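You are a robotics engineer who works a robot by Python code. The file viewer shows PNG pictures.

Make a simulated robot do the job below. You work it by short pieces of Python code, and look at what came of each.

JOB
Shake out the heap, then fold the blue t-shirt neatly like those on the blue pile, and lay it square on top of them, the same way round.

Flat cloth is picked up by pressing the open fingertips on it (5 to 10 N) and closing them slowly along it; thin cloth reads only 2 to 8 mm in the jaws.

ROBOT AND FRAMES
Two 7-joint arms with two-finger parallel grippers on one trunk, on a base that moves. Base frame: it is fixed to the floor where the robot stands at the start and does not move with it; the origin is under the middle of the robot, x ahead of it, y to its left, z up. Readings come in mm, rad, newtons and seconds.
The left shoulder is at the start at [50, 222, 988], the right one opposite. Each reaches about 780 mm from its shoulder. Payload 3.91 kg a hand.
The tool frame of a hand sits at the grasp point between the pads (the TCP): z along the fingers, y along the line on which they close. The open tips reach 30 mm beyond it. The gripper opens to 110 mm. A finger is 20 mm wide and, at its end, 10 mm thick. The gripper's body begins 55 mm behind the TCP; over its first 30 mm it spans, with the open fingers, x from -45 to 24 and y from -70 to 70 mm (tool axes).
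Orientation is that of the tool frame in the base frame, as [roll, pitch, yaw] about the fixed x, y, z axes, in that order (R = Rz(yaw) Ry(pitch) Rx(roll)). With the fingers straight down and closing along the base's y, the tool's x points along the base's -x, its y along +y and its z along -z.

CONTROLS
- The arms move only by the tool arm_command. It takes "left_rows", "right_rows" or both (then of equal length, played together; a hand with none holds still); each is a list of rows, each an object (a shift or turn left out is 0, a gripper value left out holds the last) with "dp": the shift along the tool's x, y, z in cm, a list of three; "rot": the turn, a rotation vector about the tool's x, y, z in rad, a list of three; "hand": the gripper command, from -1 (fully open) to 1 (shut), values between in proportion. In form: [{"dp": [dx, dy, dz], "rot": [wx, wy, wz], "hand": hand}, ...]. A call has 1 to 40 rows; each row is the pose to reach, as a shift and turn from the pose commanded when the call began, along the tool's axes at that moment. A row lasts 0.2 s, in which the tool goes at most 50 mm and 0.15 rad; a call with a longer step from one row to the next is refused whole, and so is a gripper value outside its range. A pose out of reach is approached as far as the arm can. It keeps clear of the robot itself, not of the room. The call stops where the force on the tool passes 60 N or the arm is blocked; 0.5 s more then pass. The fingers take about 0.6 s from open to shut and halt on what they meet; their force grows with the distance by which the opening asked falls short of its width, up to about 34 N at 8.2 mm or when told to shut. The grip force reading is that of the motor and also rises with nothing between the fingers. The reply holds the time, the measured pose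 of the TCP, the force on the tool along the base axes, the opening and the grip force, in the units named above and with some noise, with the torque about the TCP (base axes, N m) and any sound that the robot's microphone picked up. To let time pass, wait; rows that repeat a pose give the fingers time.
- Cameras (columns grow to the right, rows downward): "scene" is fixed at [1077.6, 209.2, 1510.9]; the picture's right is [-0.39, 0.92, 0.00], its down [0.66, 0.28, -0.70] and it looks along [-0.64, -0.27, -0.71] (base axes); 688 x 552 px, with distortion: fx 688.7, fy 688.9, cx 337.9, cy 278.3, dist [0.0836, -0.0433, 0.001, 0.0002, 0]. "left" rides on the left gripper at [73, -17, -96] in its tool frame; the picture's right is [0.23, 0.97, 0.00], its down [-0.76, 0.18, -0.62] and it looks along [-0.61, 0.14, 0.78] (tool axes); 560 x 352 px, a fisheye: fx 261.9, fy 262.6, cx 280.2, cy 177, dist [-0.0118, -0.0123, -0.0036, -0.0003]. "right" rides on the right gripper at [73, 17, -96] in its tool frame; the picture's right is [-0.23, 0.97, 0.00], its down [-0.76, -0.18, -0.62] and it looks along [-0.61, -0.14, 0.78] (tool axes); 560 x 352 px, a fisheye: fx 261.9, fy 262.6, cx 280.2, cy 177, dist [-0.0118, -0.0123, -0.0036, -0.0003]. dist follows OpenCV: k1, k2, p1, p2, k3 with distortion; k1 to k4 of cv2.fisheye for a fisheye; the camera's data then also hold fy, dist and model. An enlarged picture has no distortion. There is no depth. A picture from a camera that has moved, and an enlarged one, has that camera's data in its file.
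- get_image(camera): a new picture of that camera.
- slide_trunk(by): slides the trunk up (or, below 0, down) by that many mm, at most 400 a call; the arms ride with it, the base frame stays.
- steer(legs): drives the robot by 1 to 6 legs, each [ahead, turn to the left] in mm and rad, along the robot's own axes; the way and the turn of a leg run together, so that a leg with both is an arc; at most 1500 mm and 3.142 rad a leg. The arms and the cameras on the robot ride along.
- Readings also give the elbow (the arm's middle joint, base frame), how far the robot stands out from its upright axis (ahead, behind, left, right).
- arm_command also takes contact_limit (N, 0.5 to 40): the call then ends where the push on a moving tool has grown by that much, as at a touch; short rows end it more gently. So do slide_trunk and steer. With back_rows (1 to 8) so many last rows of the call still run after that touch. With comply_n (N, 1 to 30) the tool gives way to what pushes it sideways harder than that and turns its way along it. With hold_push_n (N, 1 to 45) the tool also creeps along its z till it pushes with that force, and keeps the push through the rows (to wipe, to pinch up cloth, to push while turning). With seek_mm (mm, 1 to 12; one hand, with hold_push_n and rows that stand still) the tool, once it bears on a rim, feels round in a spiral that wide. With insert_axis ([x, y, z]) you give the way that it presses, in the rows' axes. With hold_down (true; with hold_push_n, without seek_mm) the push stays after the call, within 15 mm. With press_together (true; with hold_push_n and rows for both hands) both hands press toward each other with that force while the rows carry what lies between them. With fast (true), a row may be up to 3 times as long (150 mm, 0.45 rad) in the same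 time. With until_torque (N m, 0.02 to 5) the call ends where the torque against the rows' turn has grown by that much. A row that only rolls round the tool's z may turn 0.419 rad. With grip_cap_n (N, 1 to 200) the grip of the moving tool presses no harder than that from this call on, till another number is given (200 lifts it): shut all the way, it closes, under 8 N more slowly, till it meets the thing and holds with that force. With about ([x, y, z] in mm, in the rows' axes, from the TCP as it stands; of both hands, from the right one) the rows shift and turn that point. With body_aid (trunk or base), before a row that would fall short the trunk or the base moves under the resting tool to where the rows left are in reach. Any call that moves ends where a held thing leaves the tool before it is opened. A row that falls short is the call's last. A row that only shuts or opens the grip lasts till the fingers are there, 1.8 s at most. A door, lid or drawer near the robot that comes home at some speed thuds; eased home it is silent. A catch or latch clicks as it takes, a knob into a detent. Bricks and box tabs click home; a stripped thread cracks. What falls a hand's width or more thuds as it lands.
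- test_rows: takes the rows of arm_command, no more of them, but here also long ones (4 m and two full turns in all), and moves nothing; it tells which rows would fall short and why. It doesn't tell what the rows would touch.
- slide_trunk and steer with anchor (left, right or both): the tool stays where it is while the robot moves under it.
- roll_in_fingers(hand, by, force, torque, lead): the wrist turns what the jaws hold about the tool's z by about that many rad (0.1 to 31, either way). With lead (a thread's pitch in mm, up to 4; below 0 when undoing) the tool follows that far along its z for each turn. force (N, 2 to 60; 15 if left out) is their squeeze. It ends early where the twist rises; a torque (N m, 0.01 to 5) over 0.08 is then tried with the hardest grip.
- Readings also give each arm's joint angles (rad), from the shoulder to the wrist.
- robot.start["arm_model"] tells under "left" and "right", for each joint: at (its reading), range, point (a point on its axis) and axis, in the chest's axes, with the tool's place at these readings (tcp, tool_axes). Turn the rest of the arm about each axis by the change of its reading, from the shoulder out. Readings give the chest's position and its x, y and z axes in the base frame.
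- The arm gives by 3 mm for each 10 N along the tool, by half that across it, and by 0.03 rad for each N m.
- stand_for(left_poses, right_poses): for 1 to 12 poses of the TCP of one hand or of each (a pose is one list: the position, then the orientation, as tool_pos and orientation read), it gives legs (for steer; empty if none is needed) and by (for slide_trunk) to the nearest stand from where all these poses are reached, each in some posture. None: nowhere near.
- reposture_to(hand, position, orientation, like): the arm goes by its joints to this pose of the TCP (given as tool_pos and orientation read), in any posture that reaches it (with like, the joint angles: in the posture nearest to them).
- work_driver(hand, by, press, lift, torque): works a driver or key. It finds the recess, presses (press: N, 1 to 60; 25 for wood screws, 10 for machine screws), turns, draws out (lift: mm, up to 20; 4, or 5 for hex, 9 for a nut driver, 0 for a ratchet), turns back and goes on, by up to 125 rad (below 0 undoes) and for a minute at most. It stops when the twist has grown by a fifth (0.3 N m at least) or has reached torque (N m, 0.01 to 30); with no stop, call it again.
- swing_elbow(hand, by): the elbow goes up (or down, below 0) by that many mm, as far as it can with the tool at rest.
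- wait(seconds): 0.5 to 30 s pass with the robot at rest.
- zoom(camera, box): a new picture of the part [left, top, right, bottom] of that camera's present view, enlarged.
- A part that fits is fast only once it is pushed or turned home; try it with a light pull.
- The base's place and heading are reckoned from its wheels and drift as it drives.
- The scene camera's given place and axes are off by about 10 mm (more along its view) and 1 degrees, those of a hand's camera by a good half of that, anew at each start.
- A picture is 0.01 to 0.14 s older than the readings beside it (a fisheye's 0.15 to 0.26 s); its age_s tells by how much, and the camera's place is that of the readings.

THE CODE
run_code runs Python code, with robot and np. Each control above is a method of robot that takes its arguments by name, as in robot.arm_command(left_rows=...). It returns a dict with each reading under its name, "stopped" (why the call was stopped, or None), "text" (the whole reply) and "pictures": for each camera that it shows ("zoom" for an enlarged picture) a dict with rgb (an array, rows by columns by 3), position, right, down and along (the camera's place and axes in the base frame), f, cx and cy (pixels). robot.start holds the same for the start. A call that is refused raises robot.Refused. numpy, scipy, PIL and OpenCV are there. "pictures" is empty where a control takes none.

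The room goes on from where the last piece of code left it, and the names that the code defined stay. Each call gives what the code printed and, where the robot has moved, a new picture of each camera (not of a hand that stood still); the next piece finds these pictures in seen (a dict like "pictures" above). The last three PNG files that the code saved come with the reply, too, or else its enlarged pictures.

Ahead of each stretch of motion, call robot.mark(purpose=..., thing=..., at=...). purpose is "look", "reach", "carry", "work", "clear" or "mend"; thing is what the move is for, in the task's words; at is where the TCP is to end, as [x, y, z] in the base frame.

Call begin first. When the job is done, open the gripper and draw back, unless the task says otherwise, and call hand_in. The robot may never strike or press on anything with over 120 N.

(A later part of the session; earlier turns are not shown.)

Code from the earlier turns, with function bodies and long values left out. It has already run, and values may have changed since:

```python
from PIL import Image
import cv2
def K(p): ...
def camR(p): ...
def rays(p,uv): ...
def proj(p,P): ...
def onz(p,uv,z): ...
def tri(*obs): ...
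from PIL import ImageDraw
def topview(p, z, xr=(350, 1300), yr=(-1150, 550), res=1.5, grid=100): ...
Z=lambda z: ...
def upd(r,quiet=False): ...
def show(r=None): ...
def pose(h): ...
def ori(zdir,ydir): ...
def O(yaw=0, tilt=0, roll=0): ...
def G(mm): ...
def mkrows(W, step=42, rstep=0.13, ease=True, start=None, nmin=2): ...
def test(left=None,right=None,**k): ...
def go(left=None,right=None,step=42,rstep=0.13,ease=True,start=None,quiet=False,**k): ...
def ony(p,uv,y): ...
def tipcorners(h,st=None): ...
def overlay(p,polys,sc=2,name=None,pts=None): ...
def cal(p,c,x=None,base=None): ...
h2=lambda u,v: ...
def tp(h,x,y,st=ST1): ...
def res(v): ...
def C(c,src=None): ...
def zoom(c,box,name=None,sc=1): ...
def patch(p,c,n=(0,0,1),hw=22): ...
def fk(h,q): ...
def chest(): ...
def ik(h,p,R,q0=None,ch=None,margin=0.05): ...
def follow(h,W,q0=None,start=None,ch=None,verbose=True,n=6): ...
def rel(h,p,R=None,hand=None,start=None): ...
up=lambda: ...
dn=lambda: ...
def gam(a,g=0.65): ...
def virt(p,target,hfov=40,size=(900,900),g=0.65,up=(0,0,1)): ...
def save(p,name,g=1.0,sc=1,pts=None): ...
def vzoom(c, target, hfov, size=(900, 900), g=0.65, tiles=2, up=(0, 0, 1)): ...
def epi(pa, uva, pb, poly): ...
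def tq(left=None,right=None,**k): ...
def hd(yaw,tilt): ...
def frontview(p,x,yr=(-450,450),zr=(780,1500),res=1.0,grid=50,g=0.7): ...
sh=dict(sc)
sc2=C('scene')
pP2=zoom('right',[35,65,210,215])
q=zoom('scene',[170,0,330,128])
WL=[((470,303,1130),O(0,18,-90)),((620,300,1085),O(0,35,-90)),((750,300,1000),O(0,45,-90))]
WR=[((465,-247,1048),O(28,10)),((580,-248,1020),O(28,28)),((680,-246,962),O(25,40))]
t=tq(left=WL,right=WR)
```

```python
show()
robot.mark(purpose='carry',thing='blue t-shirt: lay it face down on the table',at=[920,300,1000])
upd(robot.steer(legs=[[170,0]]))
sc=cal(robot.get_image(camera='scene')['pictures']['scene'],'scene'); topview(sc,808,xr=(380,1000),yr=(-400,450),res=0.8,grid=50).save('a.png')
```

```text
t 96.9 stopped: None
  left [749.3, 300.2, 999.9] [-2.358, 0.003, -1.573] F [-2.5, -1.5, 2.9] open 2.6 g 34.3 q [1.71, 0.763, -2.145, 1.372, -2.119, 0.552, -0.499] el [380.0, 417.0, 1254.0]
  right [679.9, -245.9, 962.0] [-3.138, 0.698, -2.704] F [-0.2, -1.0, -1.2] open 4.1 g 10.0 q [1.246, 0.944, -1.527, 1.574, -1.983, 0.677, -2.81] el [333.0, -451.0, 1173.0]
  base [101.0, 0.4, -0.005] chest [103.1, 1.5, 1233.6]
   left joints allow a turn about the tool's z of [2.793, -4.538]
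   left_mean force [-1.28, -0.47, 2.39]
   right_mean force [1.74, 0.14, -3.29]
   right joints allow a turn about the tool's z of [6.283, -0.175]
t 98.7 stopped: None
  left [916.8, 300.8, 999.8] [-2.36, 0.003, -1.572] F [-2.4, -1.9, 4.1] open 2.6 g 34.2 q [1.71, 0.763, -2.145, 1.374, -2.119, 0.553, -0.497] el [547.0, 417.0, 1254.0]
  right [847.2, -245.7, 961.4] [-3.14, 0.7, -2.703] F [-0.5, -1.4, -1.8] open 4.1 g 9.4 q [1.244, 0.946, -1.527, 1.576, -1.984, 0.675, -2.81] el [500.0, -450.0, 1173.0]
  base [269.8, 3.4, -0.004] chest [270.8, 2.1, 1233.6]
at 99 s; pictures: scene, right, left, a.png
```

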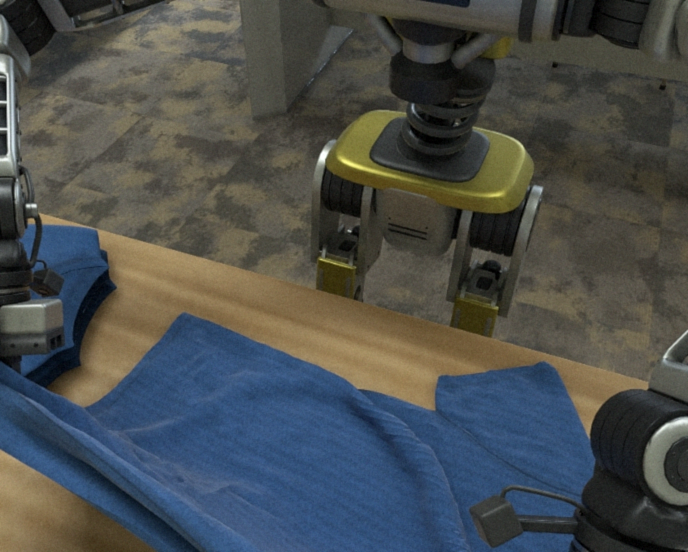

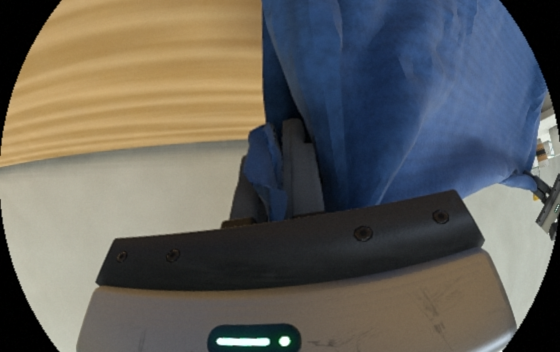

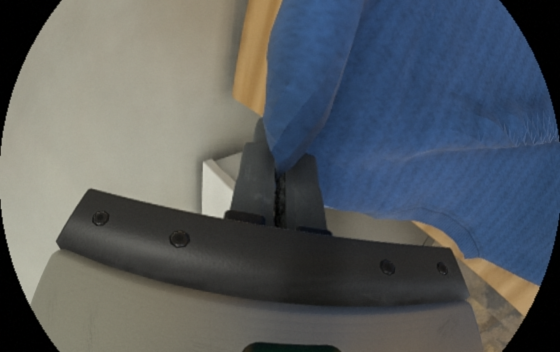

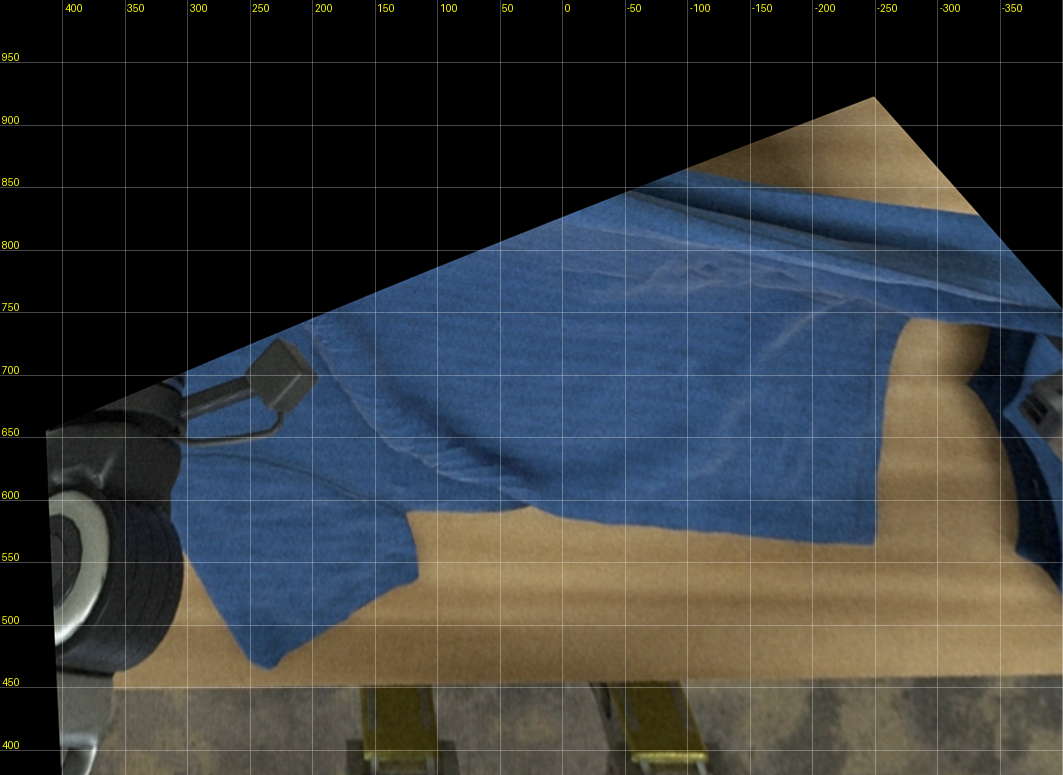

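```python
WL=[((915,298,950),O(0,45,-90)),((865,296,895),O(0,45,-90)),((790,294,864),O(0,45,-90))]
WR=[((875,-246,915),O(20,38)),((885,-246,875),O(16,38)),((872,-246,850),O(14,40))]
t=tq(left=WL,right=WR); print(t)
if 'OK' in t:
    robot.mark(purpose='work',thing='blue t-shirt: fold the far side in',at=[790,294,864])
    go(left=WL,right=WR,step=24)
    sc=cal(robot.get_image(camera='scene')['pictures']['scene'],'scene'); topview(sc,808,xr=(380,1000),yr=(-400,450),res=0.8,grid=50).save('a.png')
```

```text
7 OK
t 103.1 stopped: None
  left [789.9, 293.7, 863.7] [-2.354, -0.003, -1.573] F [0.6, -1.3, 4.0] open 2.6 g 33.4 q [0.773, 0.995, -1.328, 1.707, -2.859, 0.742, -0.342] el [450.0, 463.0, 1110.0]
  right [872.4, -246.4, 850.6] [-3.136, 0.702, -2.894] F [0.9, -0.9, -0.5] open 4.1 g 9.8 q [1.038, 0.726, -1.524, 1.257, -2.313, 0.532, -2.492] el [524.0, -403.0, 1116.0]
  base [271.7, 5.5, 0.002] chest [271.0, 2.1, 1234.4]
   left joints allow a turn about the tool's z of [2.618, -4.363]
   right joints allow a turn about the tool's z of [6.283, -1.745]
at 103 s; pictures: scene, right, left, a.png
```

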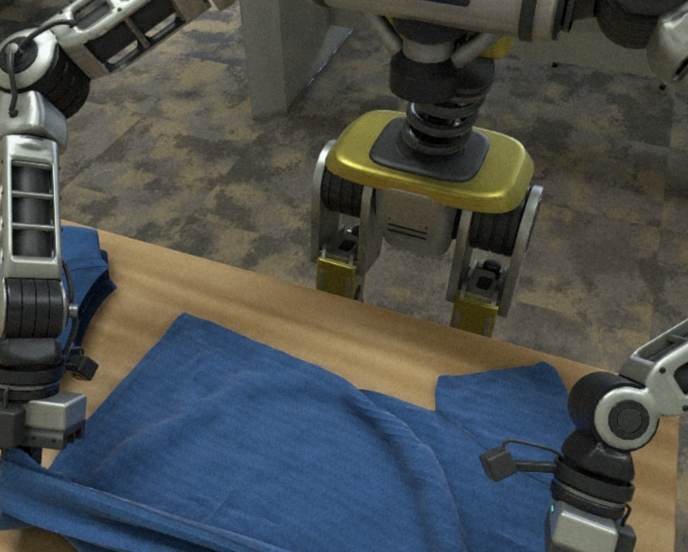

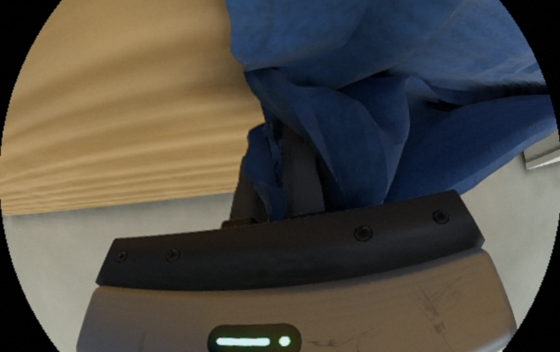

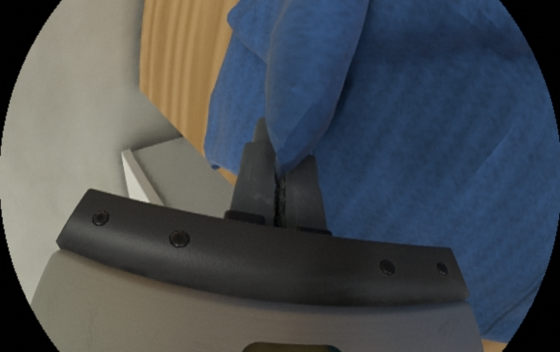

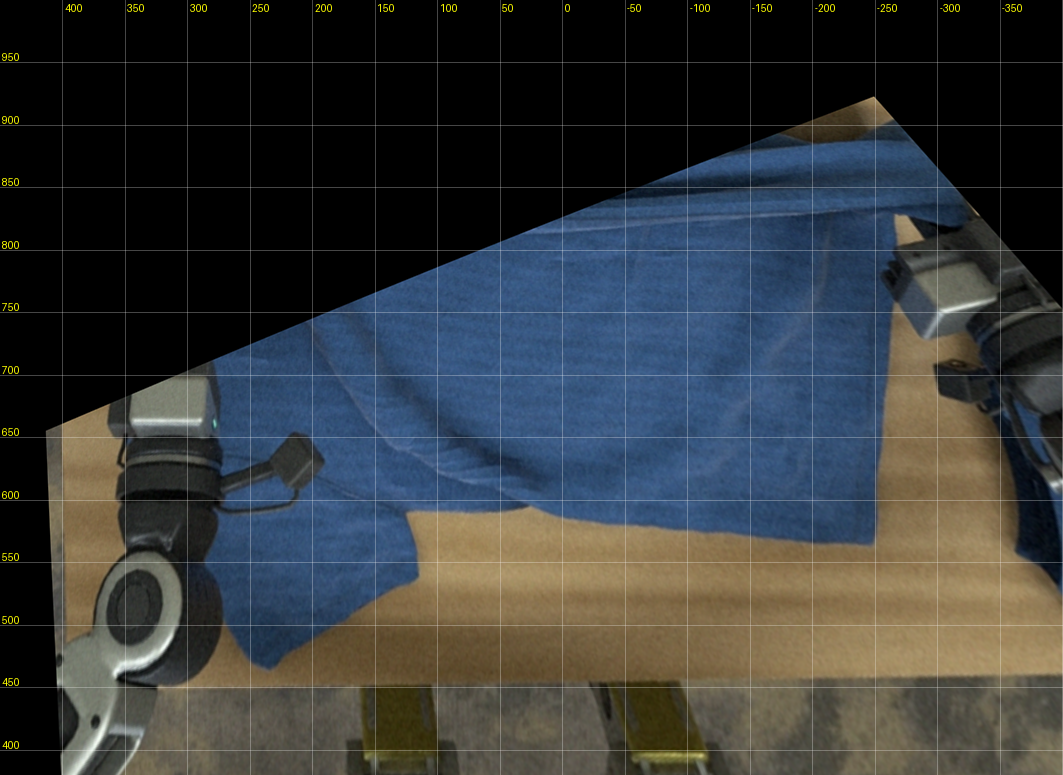

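```python
pl,Rl=pose('left'); pr_,Rr_=pose('right')
WL=[(pl+[-45,0,55],O(0,42,-90),32),((730,230,1060),O(0,20,-50),60),((720,200,1180),O(0,10,0),70)]
WR=[(pr_+[-35,-12,60],O(14,38),40),((760,-230,1060),O(8,18),60),((720,-170,1180),O(0,10),70)]
t=tq(left=WL,right=WR); print(t)
if 'OK' in t:
    robot.mark(purpose='clear',thing='blue t-shirt',at=[720,200,1180])
    rows=mkrows({'left':WL,'right':WR},step=40)
    rows['left_rows']=[{'hand':G(32)}]+[dict(x,hand=min(x['hand'],G(32))) for x in rows['left_rows']]
    rows['right_rows']=[{'hand':G(40)}]+[dict(x,hand=min(x['hand'],G(40))) for x in rows['right_rows']]
    upd(robot.arm_command(**rows))
```

```text
16 OK
t 107.9 stopped: None
  left [719.6, 198.1, 1179.6] [-3.142, 0.173, -3.138] F [-0.8, -0.3, 1.6] open 69.6 g 0.1 q [1.712, 0.808, -1.302, 1.824, -1.531, 1.815, -2.119] el [538.0, 426.0, 1269.0]
  right [721.4, -170.4, 1180.6] [3.14, 0.173, -3.14] F [2.7, -2.4, 1.5] open 70.7 g 0.0 q [1.724, 0.737, -1.318, 1.801, -1.527, 1.806, -2.077] el [550.0, -406.0, 1274.0]
  base [271.7, 5.5, 0.002] chest [271.0, 2.1, 1233.2]
   left joints allow a turn about the tool's z of [0.873, -5.061]
   right joints allow a turn about the tool's z of [5.061, -0.873]
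at 108 s; pictures: scene, right, left
```

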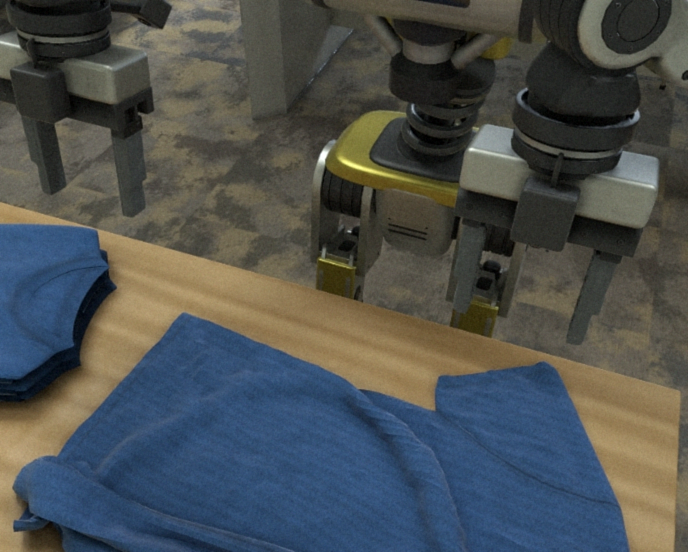

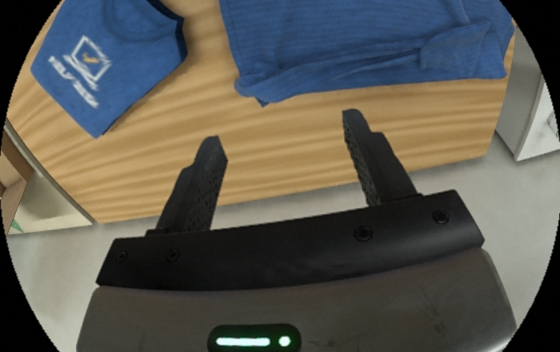

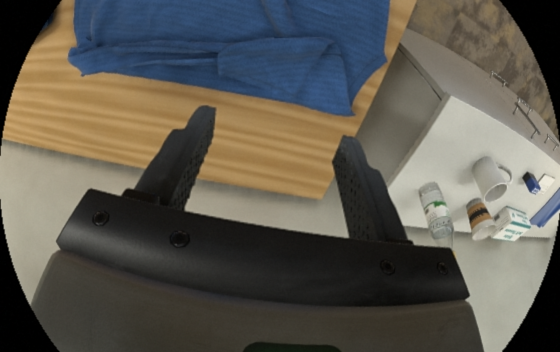

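```python
def topz(c,z,xr,yr,res=0.8,grid=50,tiles=(2,3),g=0.75,keep=None):
    full=cal(robot.get_image(camera=c)['pictures'][c],c); H,W=full['rgb'].shape[:2]
    xs=np.arange(xr[1],xr[0],-res); ys=np.arange(yr[1],yr[0],-res); X,Y=np.meshgrid(xs,ys,indexing='ij')
    P=np.c_[X.ravel(),Y.ravel(),np.full(X.size,float(z))]
    def samp(p):
        u=proj(p,P).astype(np.float32); h_,w_=p['rgb'].shape[:2]
        ok=((u[:,0]>1)&(u[:,0]<w_-2)&(u[:,1]>1)&(u[:,1]<h_-2)&((P-p['position'])@p['along']>5)).reshape(X.shape)
        return cv2.remap(p['rgb'],u[:,0].reshape(X.shape),u[:,1].reshape(X.shape),cv2.INTER_CUBIC).astype(np.float32),ok,u
    out,ok0,uf=samp(full); best=np.where(ok0,full['f']*0.95,0); uf=uf.reshape(X.shape+(2,)); zs=[]
    for i in range(tiles[0]):
        for j in range(tiles[1]):
            uu=uf[i*X.shape[0]//tiles[0]:(i+1)*X.shape[0]//tiles[0],j*X.shape[1]//tiles[1]:(j+1)*X.shape[1]//tiles[1]].reshape(-1,2); uu=uu[uu[:,0]>-500]
            if not len(uu): continue
            box=[max(0,uu[:,0].min()-2),max(0,uu[:,1].min()-2),min(W,uu[:,0].max()+3),min(H,uu[:,1].max()+3)]
            if box[2]-box[0]<10 or box[3]-box[1]<10: continue
            try: zs.append(zoom(c,box))
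            except Exception as e: print(e)
    if c!='scene': zs.append(zoom(c,[140,0,420,140]))
    for zp in sorted(zs,key=lambda p:p['f']):
        t,ok,_=samp(zp); both=ok&ok0
        if both.sum()>500: t=t*(out[both].mean()/max(t[both].mean(),1))
        m=ok&(zp['f']>best); out[m]=t[m]; best[m]=zp['f']
    im=Image.fromarray(gam(np.clip(out,0,255),g)); d=ImageDraw.Draw(im,'RGBA')
    for x in range(int(np.ceil(xr[0]/grid)*grid),int(xr[1]),grid):
        r=(xr[1]-x)/res; d.line([(0,r),(im.width,r)],fill=(255,255,255,38)); d.text((2,r-11),str(x),fill=(255,255,0,255))
    for y in range(int(np.ceil(yr[0]/grid)*grid),int(yr[1]),grid):
        cc=(yr[1]-y)/res; d.line([(cc,0),(cc,im.height)],fill=(255,255,255,38)); d.text((cc+2,2),str(y),fill=(255,255,0,255))
    return im
topz('left',812,(440,1020),(-380,440),0.7).save('a.png')
topz('right',812,(440,1020),(-380,440),0.7).save('b.png')
q=zoom('scene',[0,420,165,552]); save(q,'c.png',0.65,1)
```

```text
at 108 s; pictures: a.png, b.png, c.png
```

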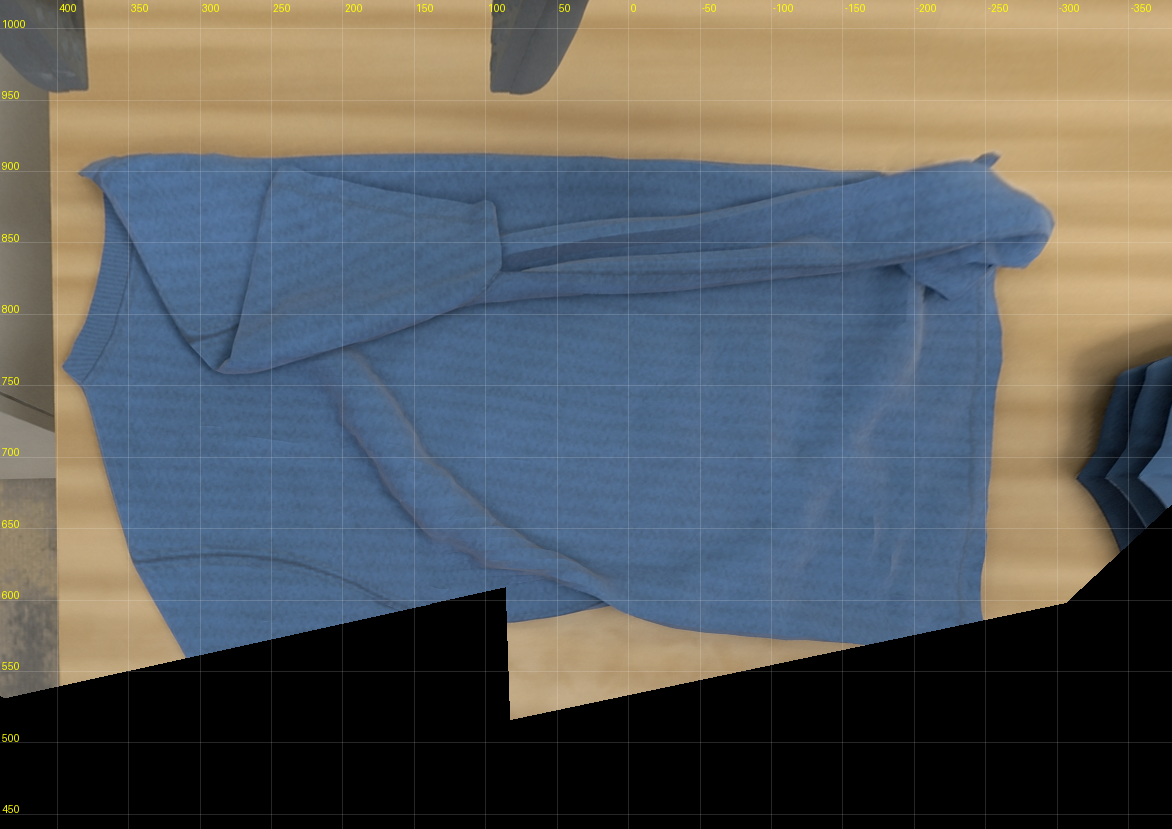

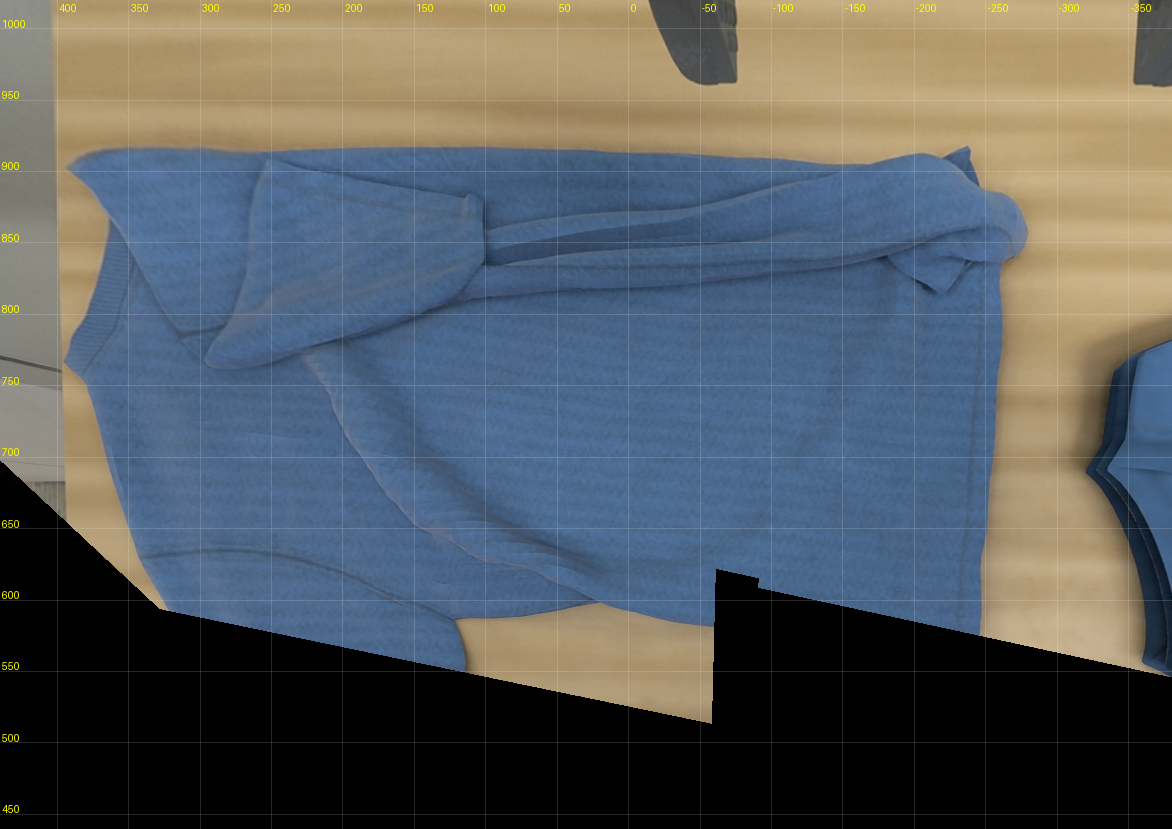

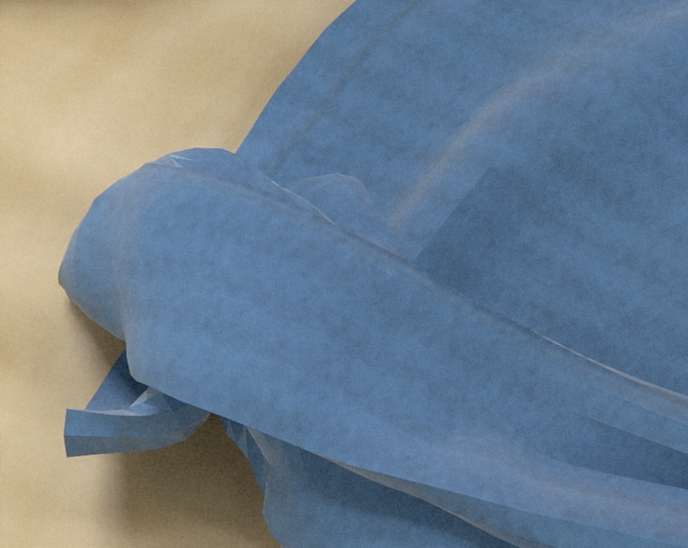

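```python
vr=vzoom('right',(855,-225,825),24,(800,800),tiles=1,g=0.7,up=(1,0,0)); save(vr,'a.png')
vl=vzoom('left',(855,-225,825),20,(800,800),tiles=1,g=0.7); save(vl,'b.png')
vs=vzoom('left',(840,200,820),38,(900,800),tiles=2,g=0.7,up=(1,0,0)); save(vs,'c.png')
qh=q
```

```text
at 108 s; pictures: a.png, b.png, c.png
```

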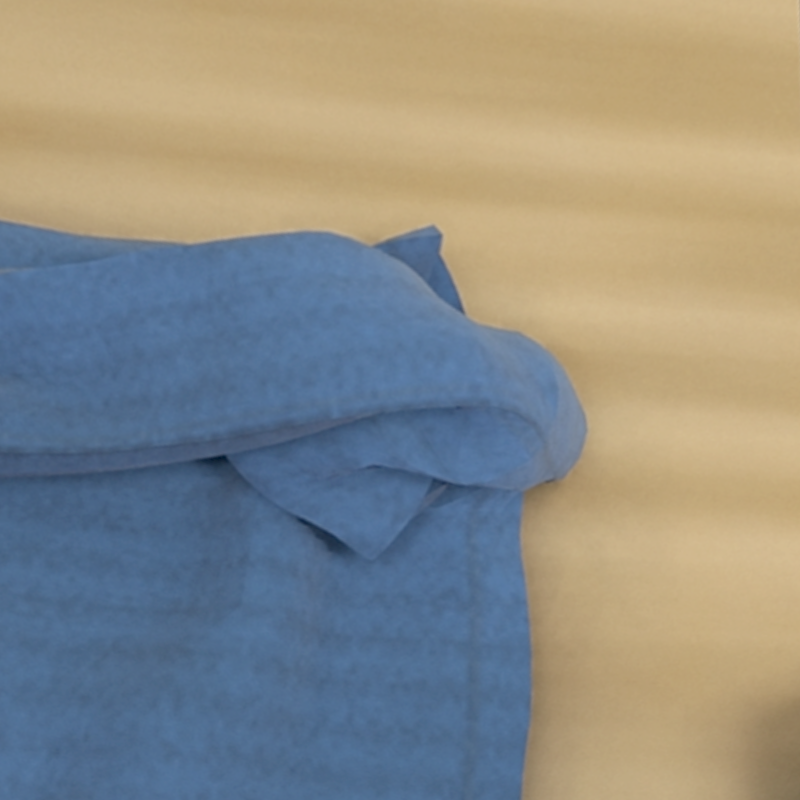

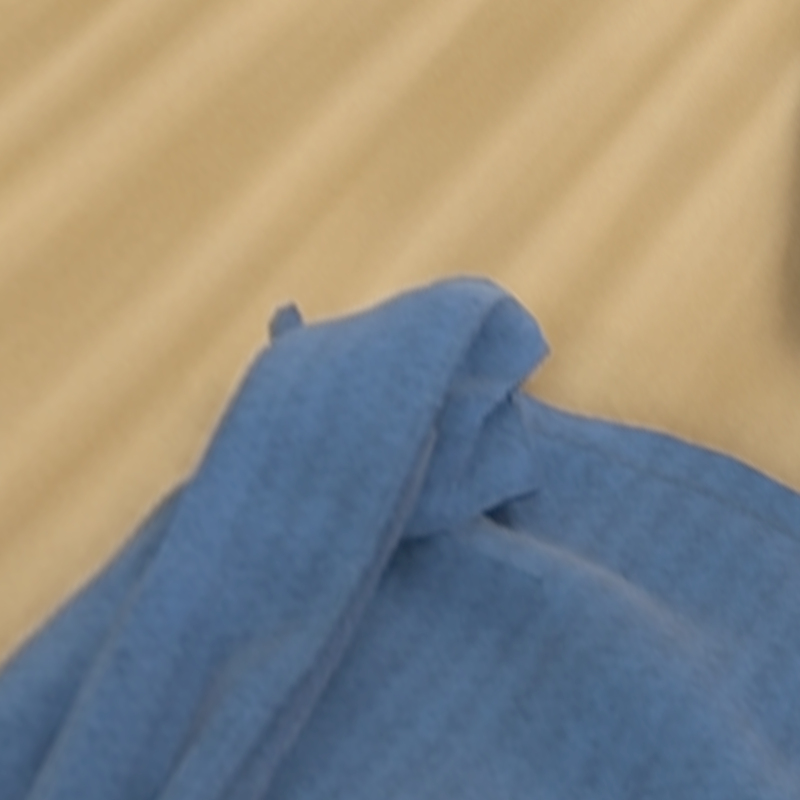

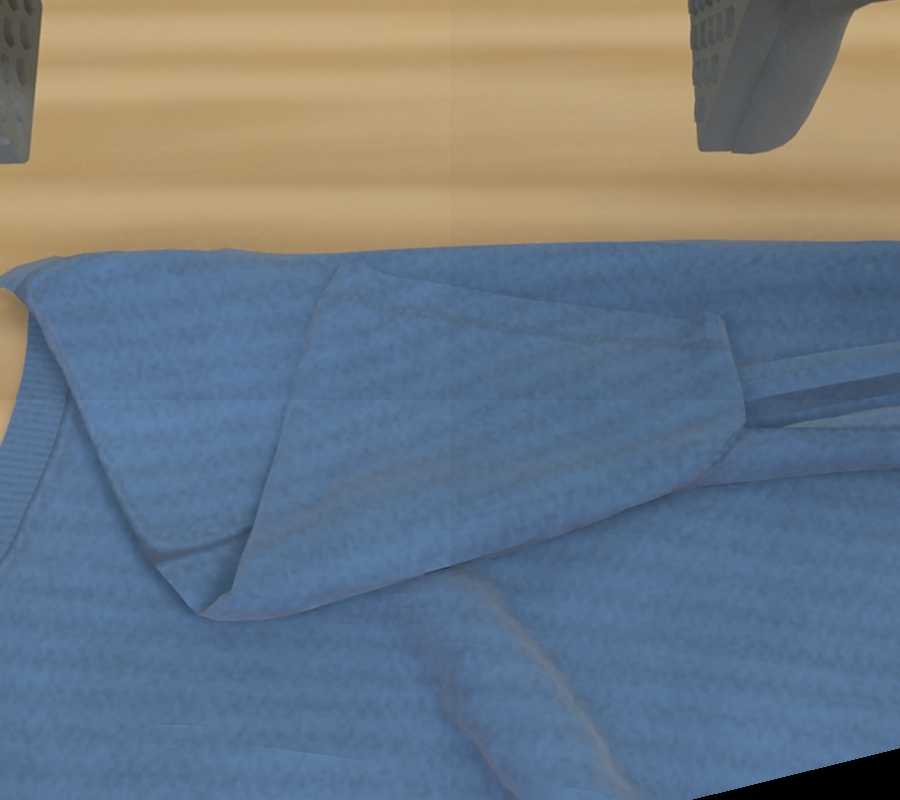

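```python
seam_s=[(172,158),(240,183),(340,232),(430,278),(530,332),(688,402)]
seam_l=[(500,292),(470,335),(440,400),(410,490),(380,560),(300,680)]
for uv in[(540,440),(500,408),(440,402),(370,413),(250,435),(100,452)]:
    print(uv,epi(vr,uv,vl,seam_l)[:2],epi(vr,uv,qh,seam_s)[:2])
print('tab tip',tri((vr,(372,558)),(vl,(537,490))),'spur',tri((vr,(438,227)),(vl,(290,303)),(qh,(66,455))))
print('tab2',tri((vr,(228,457)),(vl,(403,540))),'notch',tri((vr,(440,485)),(vl,(515,397))))
scn=C('scene')
vr2=vzoom('right',(840,200,820),30,(900,800),tiles=1,g=0.7,up=(1,0,0)); save(vr2,'a.png')
```

```text
(540, 440) (array([ 864.7, -272.1,  786.4]), 0.0) (array([ 834.5, -256.2,  846.9]), 1.4)
(500, 408) (array([ 835.6, -244.3,  859.6]), 1.5) (array([ 838. , -244.9,  858.2]), 0.1)
(440, 402) (array([ 827.3, -226.2,  876.8]), 1.6) (array([ 837.9, -229.6,  859.2]), 0.1)
(370, 413) (array([ 821.1, -208.6,  884.7]), 0.0) (array([ 836.5, -213.1,  853.2]), 0.1)
(250, 435) (array([ 823.7, -183. ,  863. ]), 0.0) (array([ 834.4, -184.7,  840.7]), 0.2)
(100, 452) (array([ 813.1, -148.4,  871.2]), 0.0) (array([ 833.3, -147.8,  826.7]), 0.1)
tab tip (array([ 810.5, -218.7,  817.6]), [1.9, 1.9]) spur (array([ 903.8, -237. ,  830.9]), [3.1, 5.3, 2.8])
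tab2 (array([ 832.5, -180.1,  823.6]), [3.0, 3.0]) notch (array([ 825.2, -233.8,  833.7]), [1.8, 1.8])
at 108 s; pictures: a.png
```

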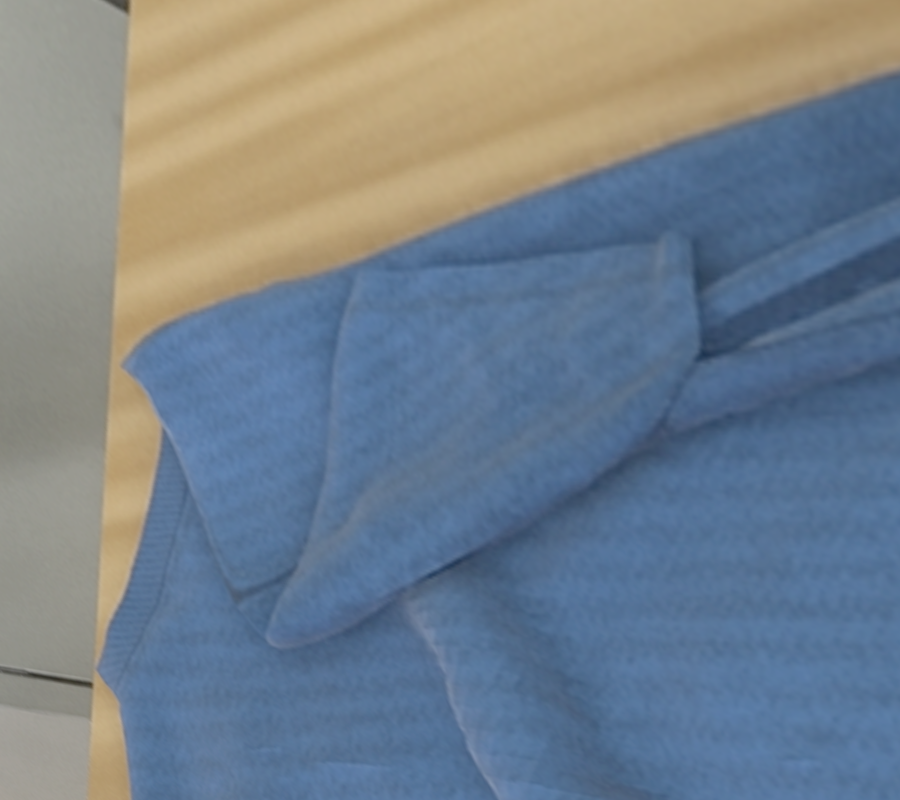

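```python
for n,a,b in(('cuff top',(342,266),(357,272)),('cuff low',(722,316),(680,232)),('sh pt',(157,562),(238,598)),('fold end',(203,612),(270,640)),('armpit',(745,427),(700,355)),('neck far',(0,287),(123,363)),('band',(700,485),(665,430))):
    print(n,tri((vs,a),(vr2,b)))
def ncc_h(pa,pb,xy,zr=(790,880),hw=16):
    uv=proj(pa,[xy[0],xy[1],815]); sc_=[(float((patch(pa,onz(pa,uv,z)[0],hw=hw)*patch(pb,onz(pa,uv,z)[0],hw=hw)).sum()),z) for z in np.arange(zr[0],zr[1],1.0)]
    b=max(sc_); return round(b[0],2),onz(pa,uv,b[1])[0].round()
for xy in[(870,225),(860,170),(830,240),(800,240),(860,300),(820,300),(740,120),(740,300),(890,50)]: print(xy,ncc_h(vs,vr2,xy))
sN=zoom('scene',[400,340,660,548]); lN=zoom('left',[140,0,420,140])
for xy in[(650,280),(680,260),(700,100),(660,120)]: print('sc',xy,ncc_h(sN,lN,xy))
```

```text
cuff top (array([899.2, 242.3, 823.6]), [2.0, 2.0])
cuff low (array([871.8,  97.1, 827.1]), [1.7, 1.7])
sh pt (array([780.5, 305.1, 818.9]), [2.1, 2.1])
fold end (array([761.8, 287. , 819. ]), [1.9, 1.9])
armpit (array([826.9,  92.6, 826.2]), [2.2, 2.2])
neck far (array([893.6, 377.4, 823. ]), [2.7, 2.7])
band (array([806.6, 109.8, 821.2]), [2.2, 2.2])
(870, 225) (0.43, array([883., 227., 790.]))
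(860, 170) (0.51, array([872., 169., 791.]))
(830, 240) (0.59, array([823., 238., 831.]))
(800, 240) (0.35, array([787., 236., 851.]))
(860, 300) (0.53, array([844., 292., 846.]))
(820, 300) (0.41, array([813., 296., 832.]))
(740, 120) (0.56, array([746., 116., 790.]))
(740, 300) (0.41, array([746., 306., 790.]))
(890, 50) (0.22, array([857.,  67., 872.]))
sc (650, 280) (0.83, array([641., 282., 800.]))
sc (680, 260) (0.73, array([702., 257., 855.]))
sc (700, 100) (0.15, array([687.,  96., 790.]))
sc (660, 120) (0.37, array([655., 119., 806.]))
at 108 s; pictures: 252_zoom.png, 253_zoom.png
```

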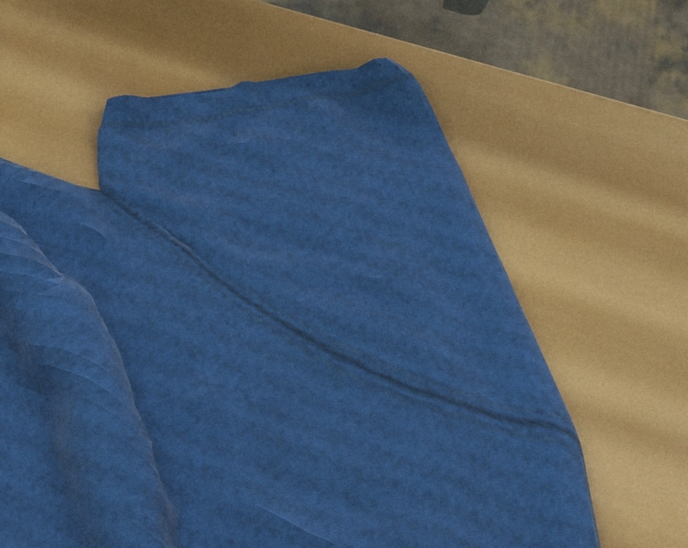

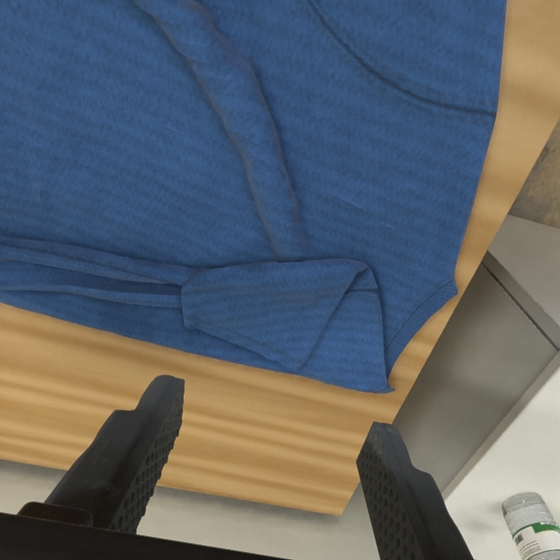

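```python
def tcp(tip,R): return np.array(tip,float)-R.apply([0,0,30])
RLs=O(0,10,0); RRh=O(0,66,90)
tipL=np.array([880,231,813.]); tipR=np.array([858,-230,858.])
WL=[((820,220,1020),RLs,55),(tcp(tipL+[-6,0,62],RLs),RLs,50)]
WR=[((730,-215,1020),O(0,45,55),50),(tcp(tipR-65*RRh.apply([0,0,1]),RRh),RRh,38)]
t=tq(left=WL+[(tcp(tipL,RLs),RLs)],right=WR+[(tcp(tipR,RRh),RRh)]); print(t); follow('left',WL); follow('right',WR+[(tcp(tipR,RRh),RRh)])
if 'OK' in t:
    robot.mark(purpose='reach',thing='far sleeve and far hem corner of the blue t-shirt',at=tcp(tipL,RLs).tolist())
    go(left=WL,right=WR)
    va=vzoom('right',(845,-230,850),55,(800,800),tiles=2,g=0.7); save(va,'a.png',pts=[tipR,(838,-229.6,859),(838,-245,858),(836.5,-213,853),(810.5,-218.7,817.6)])
    vb=vzoom('left',(880,231,822),55,(800,800),tiles=2,g=0.7); save(vb,'b.png',pts=[tipL,(899.2,242.3,823.6),(871.8,97.1,827.1)])
```

```text
17 right hand would fall short: row 11, 12, 13, 14, 15, 16, 17 (row 11: joint 5 at its end (1 is at the shoulder); short by 4.0 mm and 0.017 rad; another posture of the arm 
    [ 1.44  0.7  -1.46  1.44 -1.79  1.46 -2.4 ] 0.0 el [ 561.  400. 1204.] wr [ 787.  220. 1207.]
    [ 1.27  0.5  -1.5   1.   -1.84  1.21 -2.61] 0.0 el [ 580.  350. 1155.] wr [ 836.  231. 1092.]
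    [ 1.16  1.08 -1.43  2.26 -2.61  1.26 -0.87] 0.0 el [ 467. -473. 1173.] wr [ 596. -215. 1154.]
    [-0.03 -0.35  0.34  1.87 -2.81  0.69 -2.28] 5.9 el [ 330. -124.  951.] wr [ 596. -235.  970.]
    [ 0.18 -0.35  0.43  1.57 -2.81  0.59 -2.37] 2.9 el [ 388. -126.  958.] wr [ 656. -232.  945.]
at 108 s; pictures: scene
```

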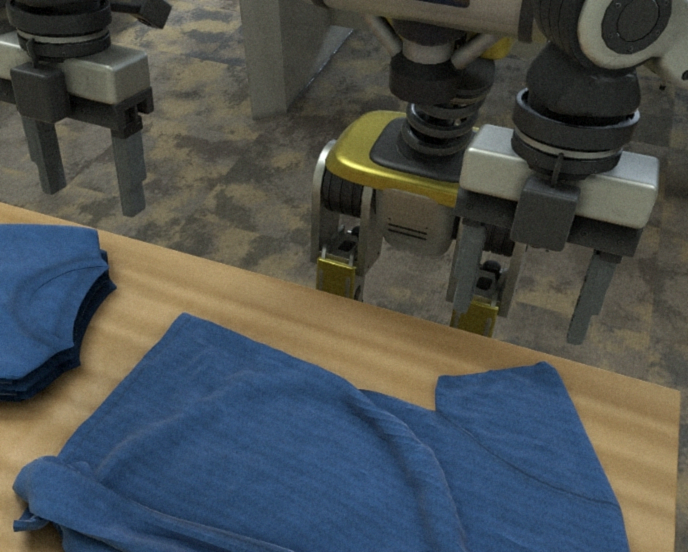

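```python
c0,Rc0=chest()
for dz in (0,-100,-160):
  for yaw,tilt in((0,66),(12,62),(20,60),(0,55)):
    R_=O(yaw,tilt,90); ch=(c0+[0,0,dz],Rc0); p0,R0=pose('right')
    W=[((740,-225,min(1020,1140+dz)),O(yaw,40,55)),(tcp(tipR-65*R_.apply([0,0,1]),R_),R_),(tcp(tipR,R_),R_)]
    q,e=follow('right',W,start=(p0+[0,0,dz],R0),ch=ch,verbose=False,n=4)
    print(dz,yaw,tilt,q.round(2),round(e,1),ik('right',W[-1][0],R_,q,ch)[2][3].round(), tq(right=W) if dz==0 else '')
```

```text
0 0 66 [ 0.18 -0.35  0.43  1.57 -2.81  0.59 -2.37] 26.8 [ 388. -126.  958.] 17 right hand would fall short: row 12, 13, 14, 15, 16, 17 (row 12: joint 5 at its end (1 is at the shoulder); short by 16.0 mm and 0.087 rad; another posture of the arm rea
0 12 62 [ 0.18  0.45 -0.32  1.56 -2.8   0.53 -1.42] 0.0 [ 389. -343.  970.] 16 OK
0 20 60 [ 0.49  0.81 -0.89  1.52 -2.75  0.34 -0.98] 0.0 [ 433. -424. 1047.] 15 OK
0 0 55 [ 0.21  0.3  -0.16  1.57 -2.81  0.77 -1.48] 42.7 [ 398. -307.  958.] 17 right hand would fall short: row 13, 14, 15, 16, 17 (row 13: joint 5 at its end (1 is at the shoulder); short by 6.0 mm and 0.035 rad; another posture of the arm reaches 
-100 0 66 [ 0.22 -0.35  0.43  1.82 -2.81  0.86 -2.32] 33.7 [ 399. -126.  861.] 
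-100 12 62 [ 0.4   0.77 -0.59  1.82 -2.81  0.73 -0.97] 0.0 [ 422. -420.  936.] 
-100 20 60 [ 0.88  1.03 -1.24  1.77 -2.71  0.48 -0.69] 0.0 [ 455. -466. 1031.] 
-100 0 55 [ 1.31  0.92 -1.71  1.83 -2.81  0.91 -0.12] 8.3 [ 509. -445. 1079.] 
-160 0 66 [ 0.97  0.98 -1.16  1.94 -2.81  0.97 -0.42] 35.9 [ 475. -457.  977.] 
-160 12 62 [ 1.02  1.06 -1.27  1.92 -2.79  0.72 -0.48] 0.0 [ 462. -470.  993.] 
-160 20 60 [ 1.04  1.09 -1.27  1.87 -2.52  0.57 -0.77] 0.0 [ 456. -476. 1001.] 
-160 0 55 [ 1.14  0.95 -1.34  1.92 -2.72  1.05 -0.37] 0.0 [ 493. -452.  999.]
at 108 s; pictures: scene
```

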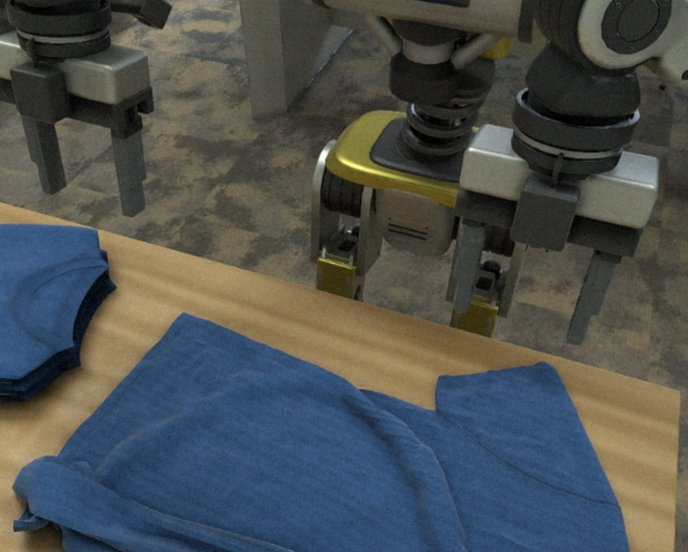

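```python
RRh=O(16,62,90); tipR=np.array([858,-227,857.])
WR=[((740,-225,1020),O(14,40,55),50),(tcp(tipR-60*RRh.apply([0,0,1])+[0,0,0],RRh),RRh,38)]
t=tq(left=WL+[(tcp(tipL,RLs),RLs)],right=WR+[(tcp(tipR,RRh),RRh)]); print(t)
if 'OK' in t:
    robot.mark(purpose='reach',thing='far sleeve and far hem corner of the blue t-shirt',at=tcp(tipL,RLs).tolist())
    go(left=WL,right=WR)
    va=vzoom('right',(845,-230,850),55,(800,800),tiles=2,g=0.7); save(va,'a.png',pts=[tipR,(838,-229.6,859),(838,-245,858),(836.5,-213,853),(810.5,-218.7,817.6)])
    vb=vzoom('left',(880,231,822),55,(800,800),tiles=2,g=0.7); save(vb,'b.png',pts=[tipL,(899.2,242.3,823.6),(871.8,97.1,827.1)])
```

```text
15 OK
t 111.5 stopped: None
  left [869.0, 231.6, 905.0] [3.135, 0.178, 3.135] F [-1.2, -0.7, 2.1] open 51.4 g 0.1 q [1.265, 0.504, -1.491, 1.0, -1.857, 1.218, -2.615] el [580.0, 350.0, 1153.0]
  right [780.5, -249.2, 898.8] [2.065, 0.0, 1.85] F [-1.2, -0.5, -2.4] open 38.5 g 0.1 q [0.12, 0.791, -0.497, 1.81, -2.85, 0.49, -1.049] el [364.0, -425.0, 1020.0]
  base [271.7, 5.5, 0.002] chest [271.0, 2.1, 1232.8]
   left joints allow a turn about the tool's z of [0.349, -5.76]
   right joints allow a turn about the tool's z of [2.618, -1.92]
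at 112 s; pictures: scene, right, left, a.png, b.png
```

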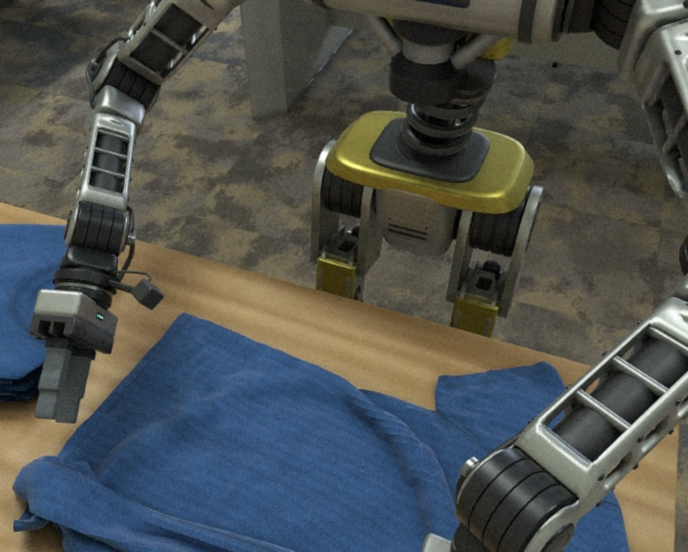

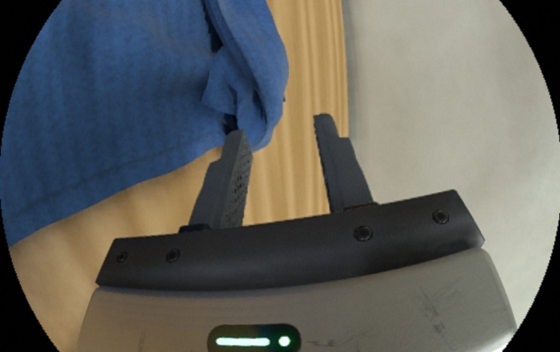

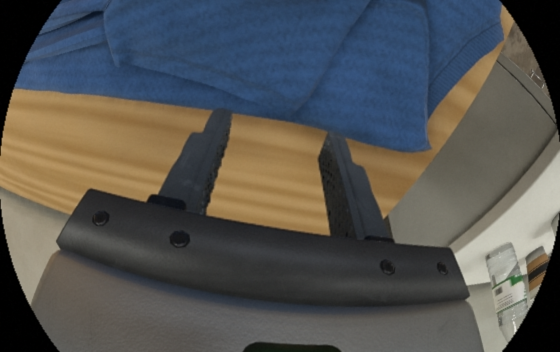

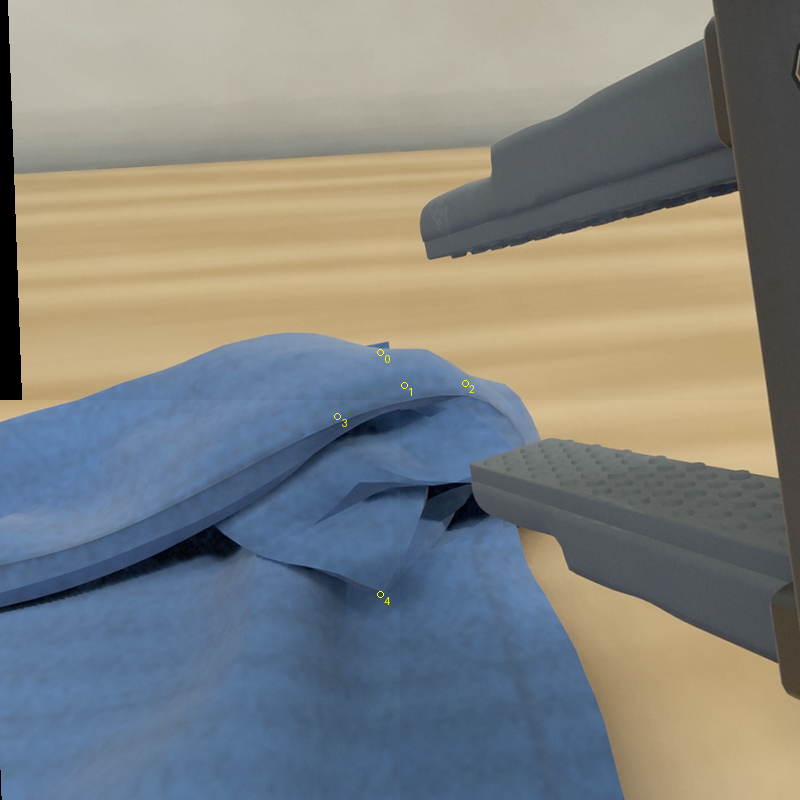

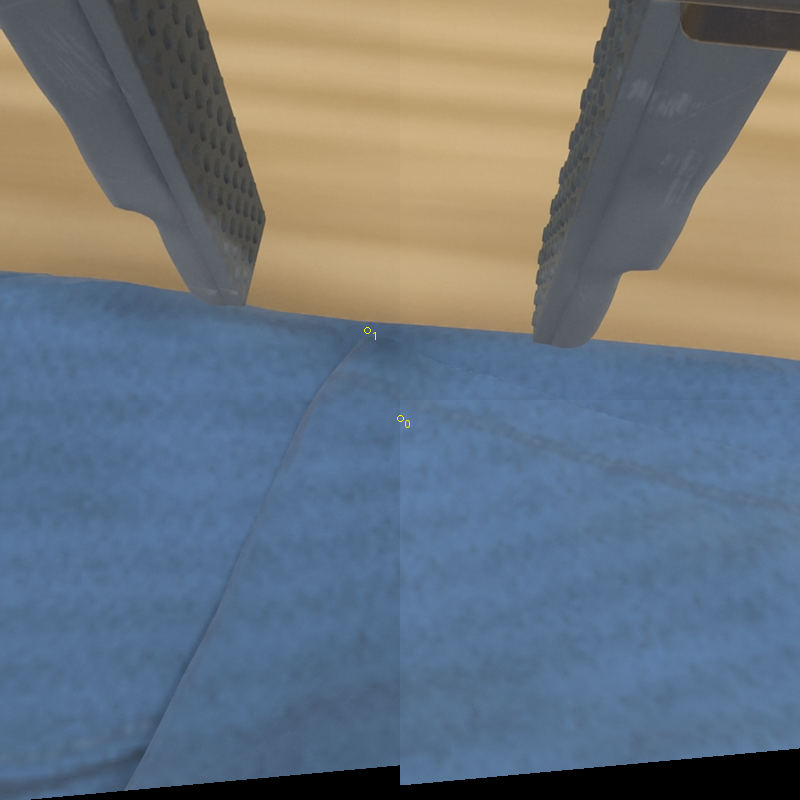

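```python
print(onz(vb,[(368,335),(318,395),(280,470)],823), tri((vb,(368,335)),(vs,(342,266)),(vr2,(357,272))))
tipR=np.array([859,-230,856.5]); tipL=np.array([878,232,812.])
rows=mkrows({'left':[(tcp(tipL,RLs),RLs,50)],'right':[(tcp(tipR,RRh),RRh,38)]},step=18)
n=len(rows['left_rows'])
for o in (42,34,26,18):
    rows['left_rows'].append(rel('left',tcp(tipL+[0,(50-o)/2,0],RLs),RLs,o)); rows['right_rows'].append(rel('right',tcp(tipR+[0,0,-(50-o)/6],RRh),RRh,max(18,o-8)))
for i in range(2):
    rows['left_rows'].append(rel('left',tcp(tipL+[0,23,0],RLs),RLs,0)); rows['right_rows'].append(rel('right',tcp(tipR+[0,0,-6],RRh),RRh,0))
r=upd(robot.arm_command(**rows))
save(zoom('left',[200,70,360,230]),'a.png',0.7); save(zoom('right',[200,70,360,230]),'b.png',0.7)
```

```text
[[897.998 241.89  823.   ]
 [878.143 251.511 823.   ]
 [856.539 256.591 823.   ]] (array([898.8, 242.1, 823.4]), [0.9, 1.6, 2.5])
t 113.8 stopped: None
  left [873.1, 254.9, 842.0] [-3.133, 0.169, -3.136] F [-0.9, -0.2, 1.3] open 2.6 g 34.1 q [1.164, 0.429, -1.48, 0.754, -1.826, 1.087, -2.772] el [579.0, 329.0, 1124.0]
  right [833.9, -237.0, 865.1] [2.054, -0.002, 1.85] F [0.1, 0.5, -1.6] open 2.2 g 33.7 q [0.253, 0.576, -0.485, 1.511, -2.702, 0.419, -1.36] el [401.0, -375.0, 991.0]
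  base [271.7, 5.5, 0.002] chest [270.9, 2.2, 1232.9]
   left joints allow a turn about the tool's z of [0.175, -5.934]
   right joints allow a turn about the tool's z of [2.094, -1.92]
at 114 s; pictures: scene, right, left, a.png, b.png
```

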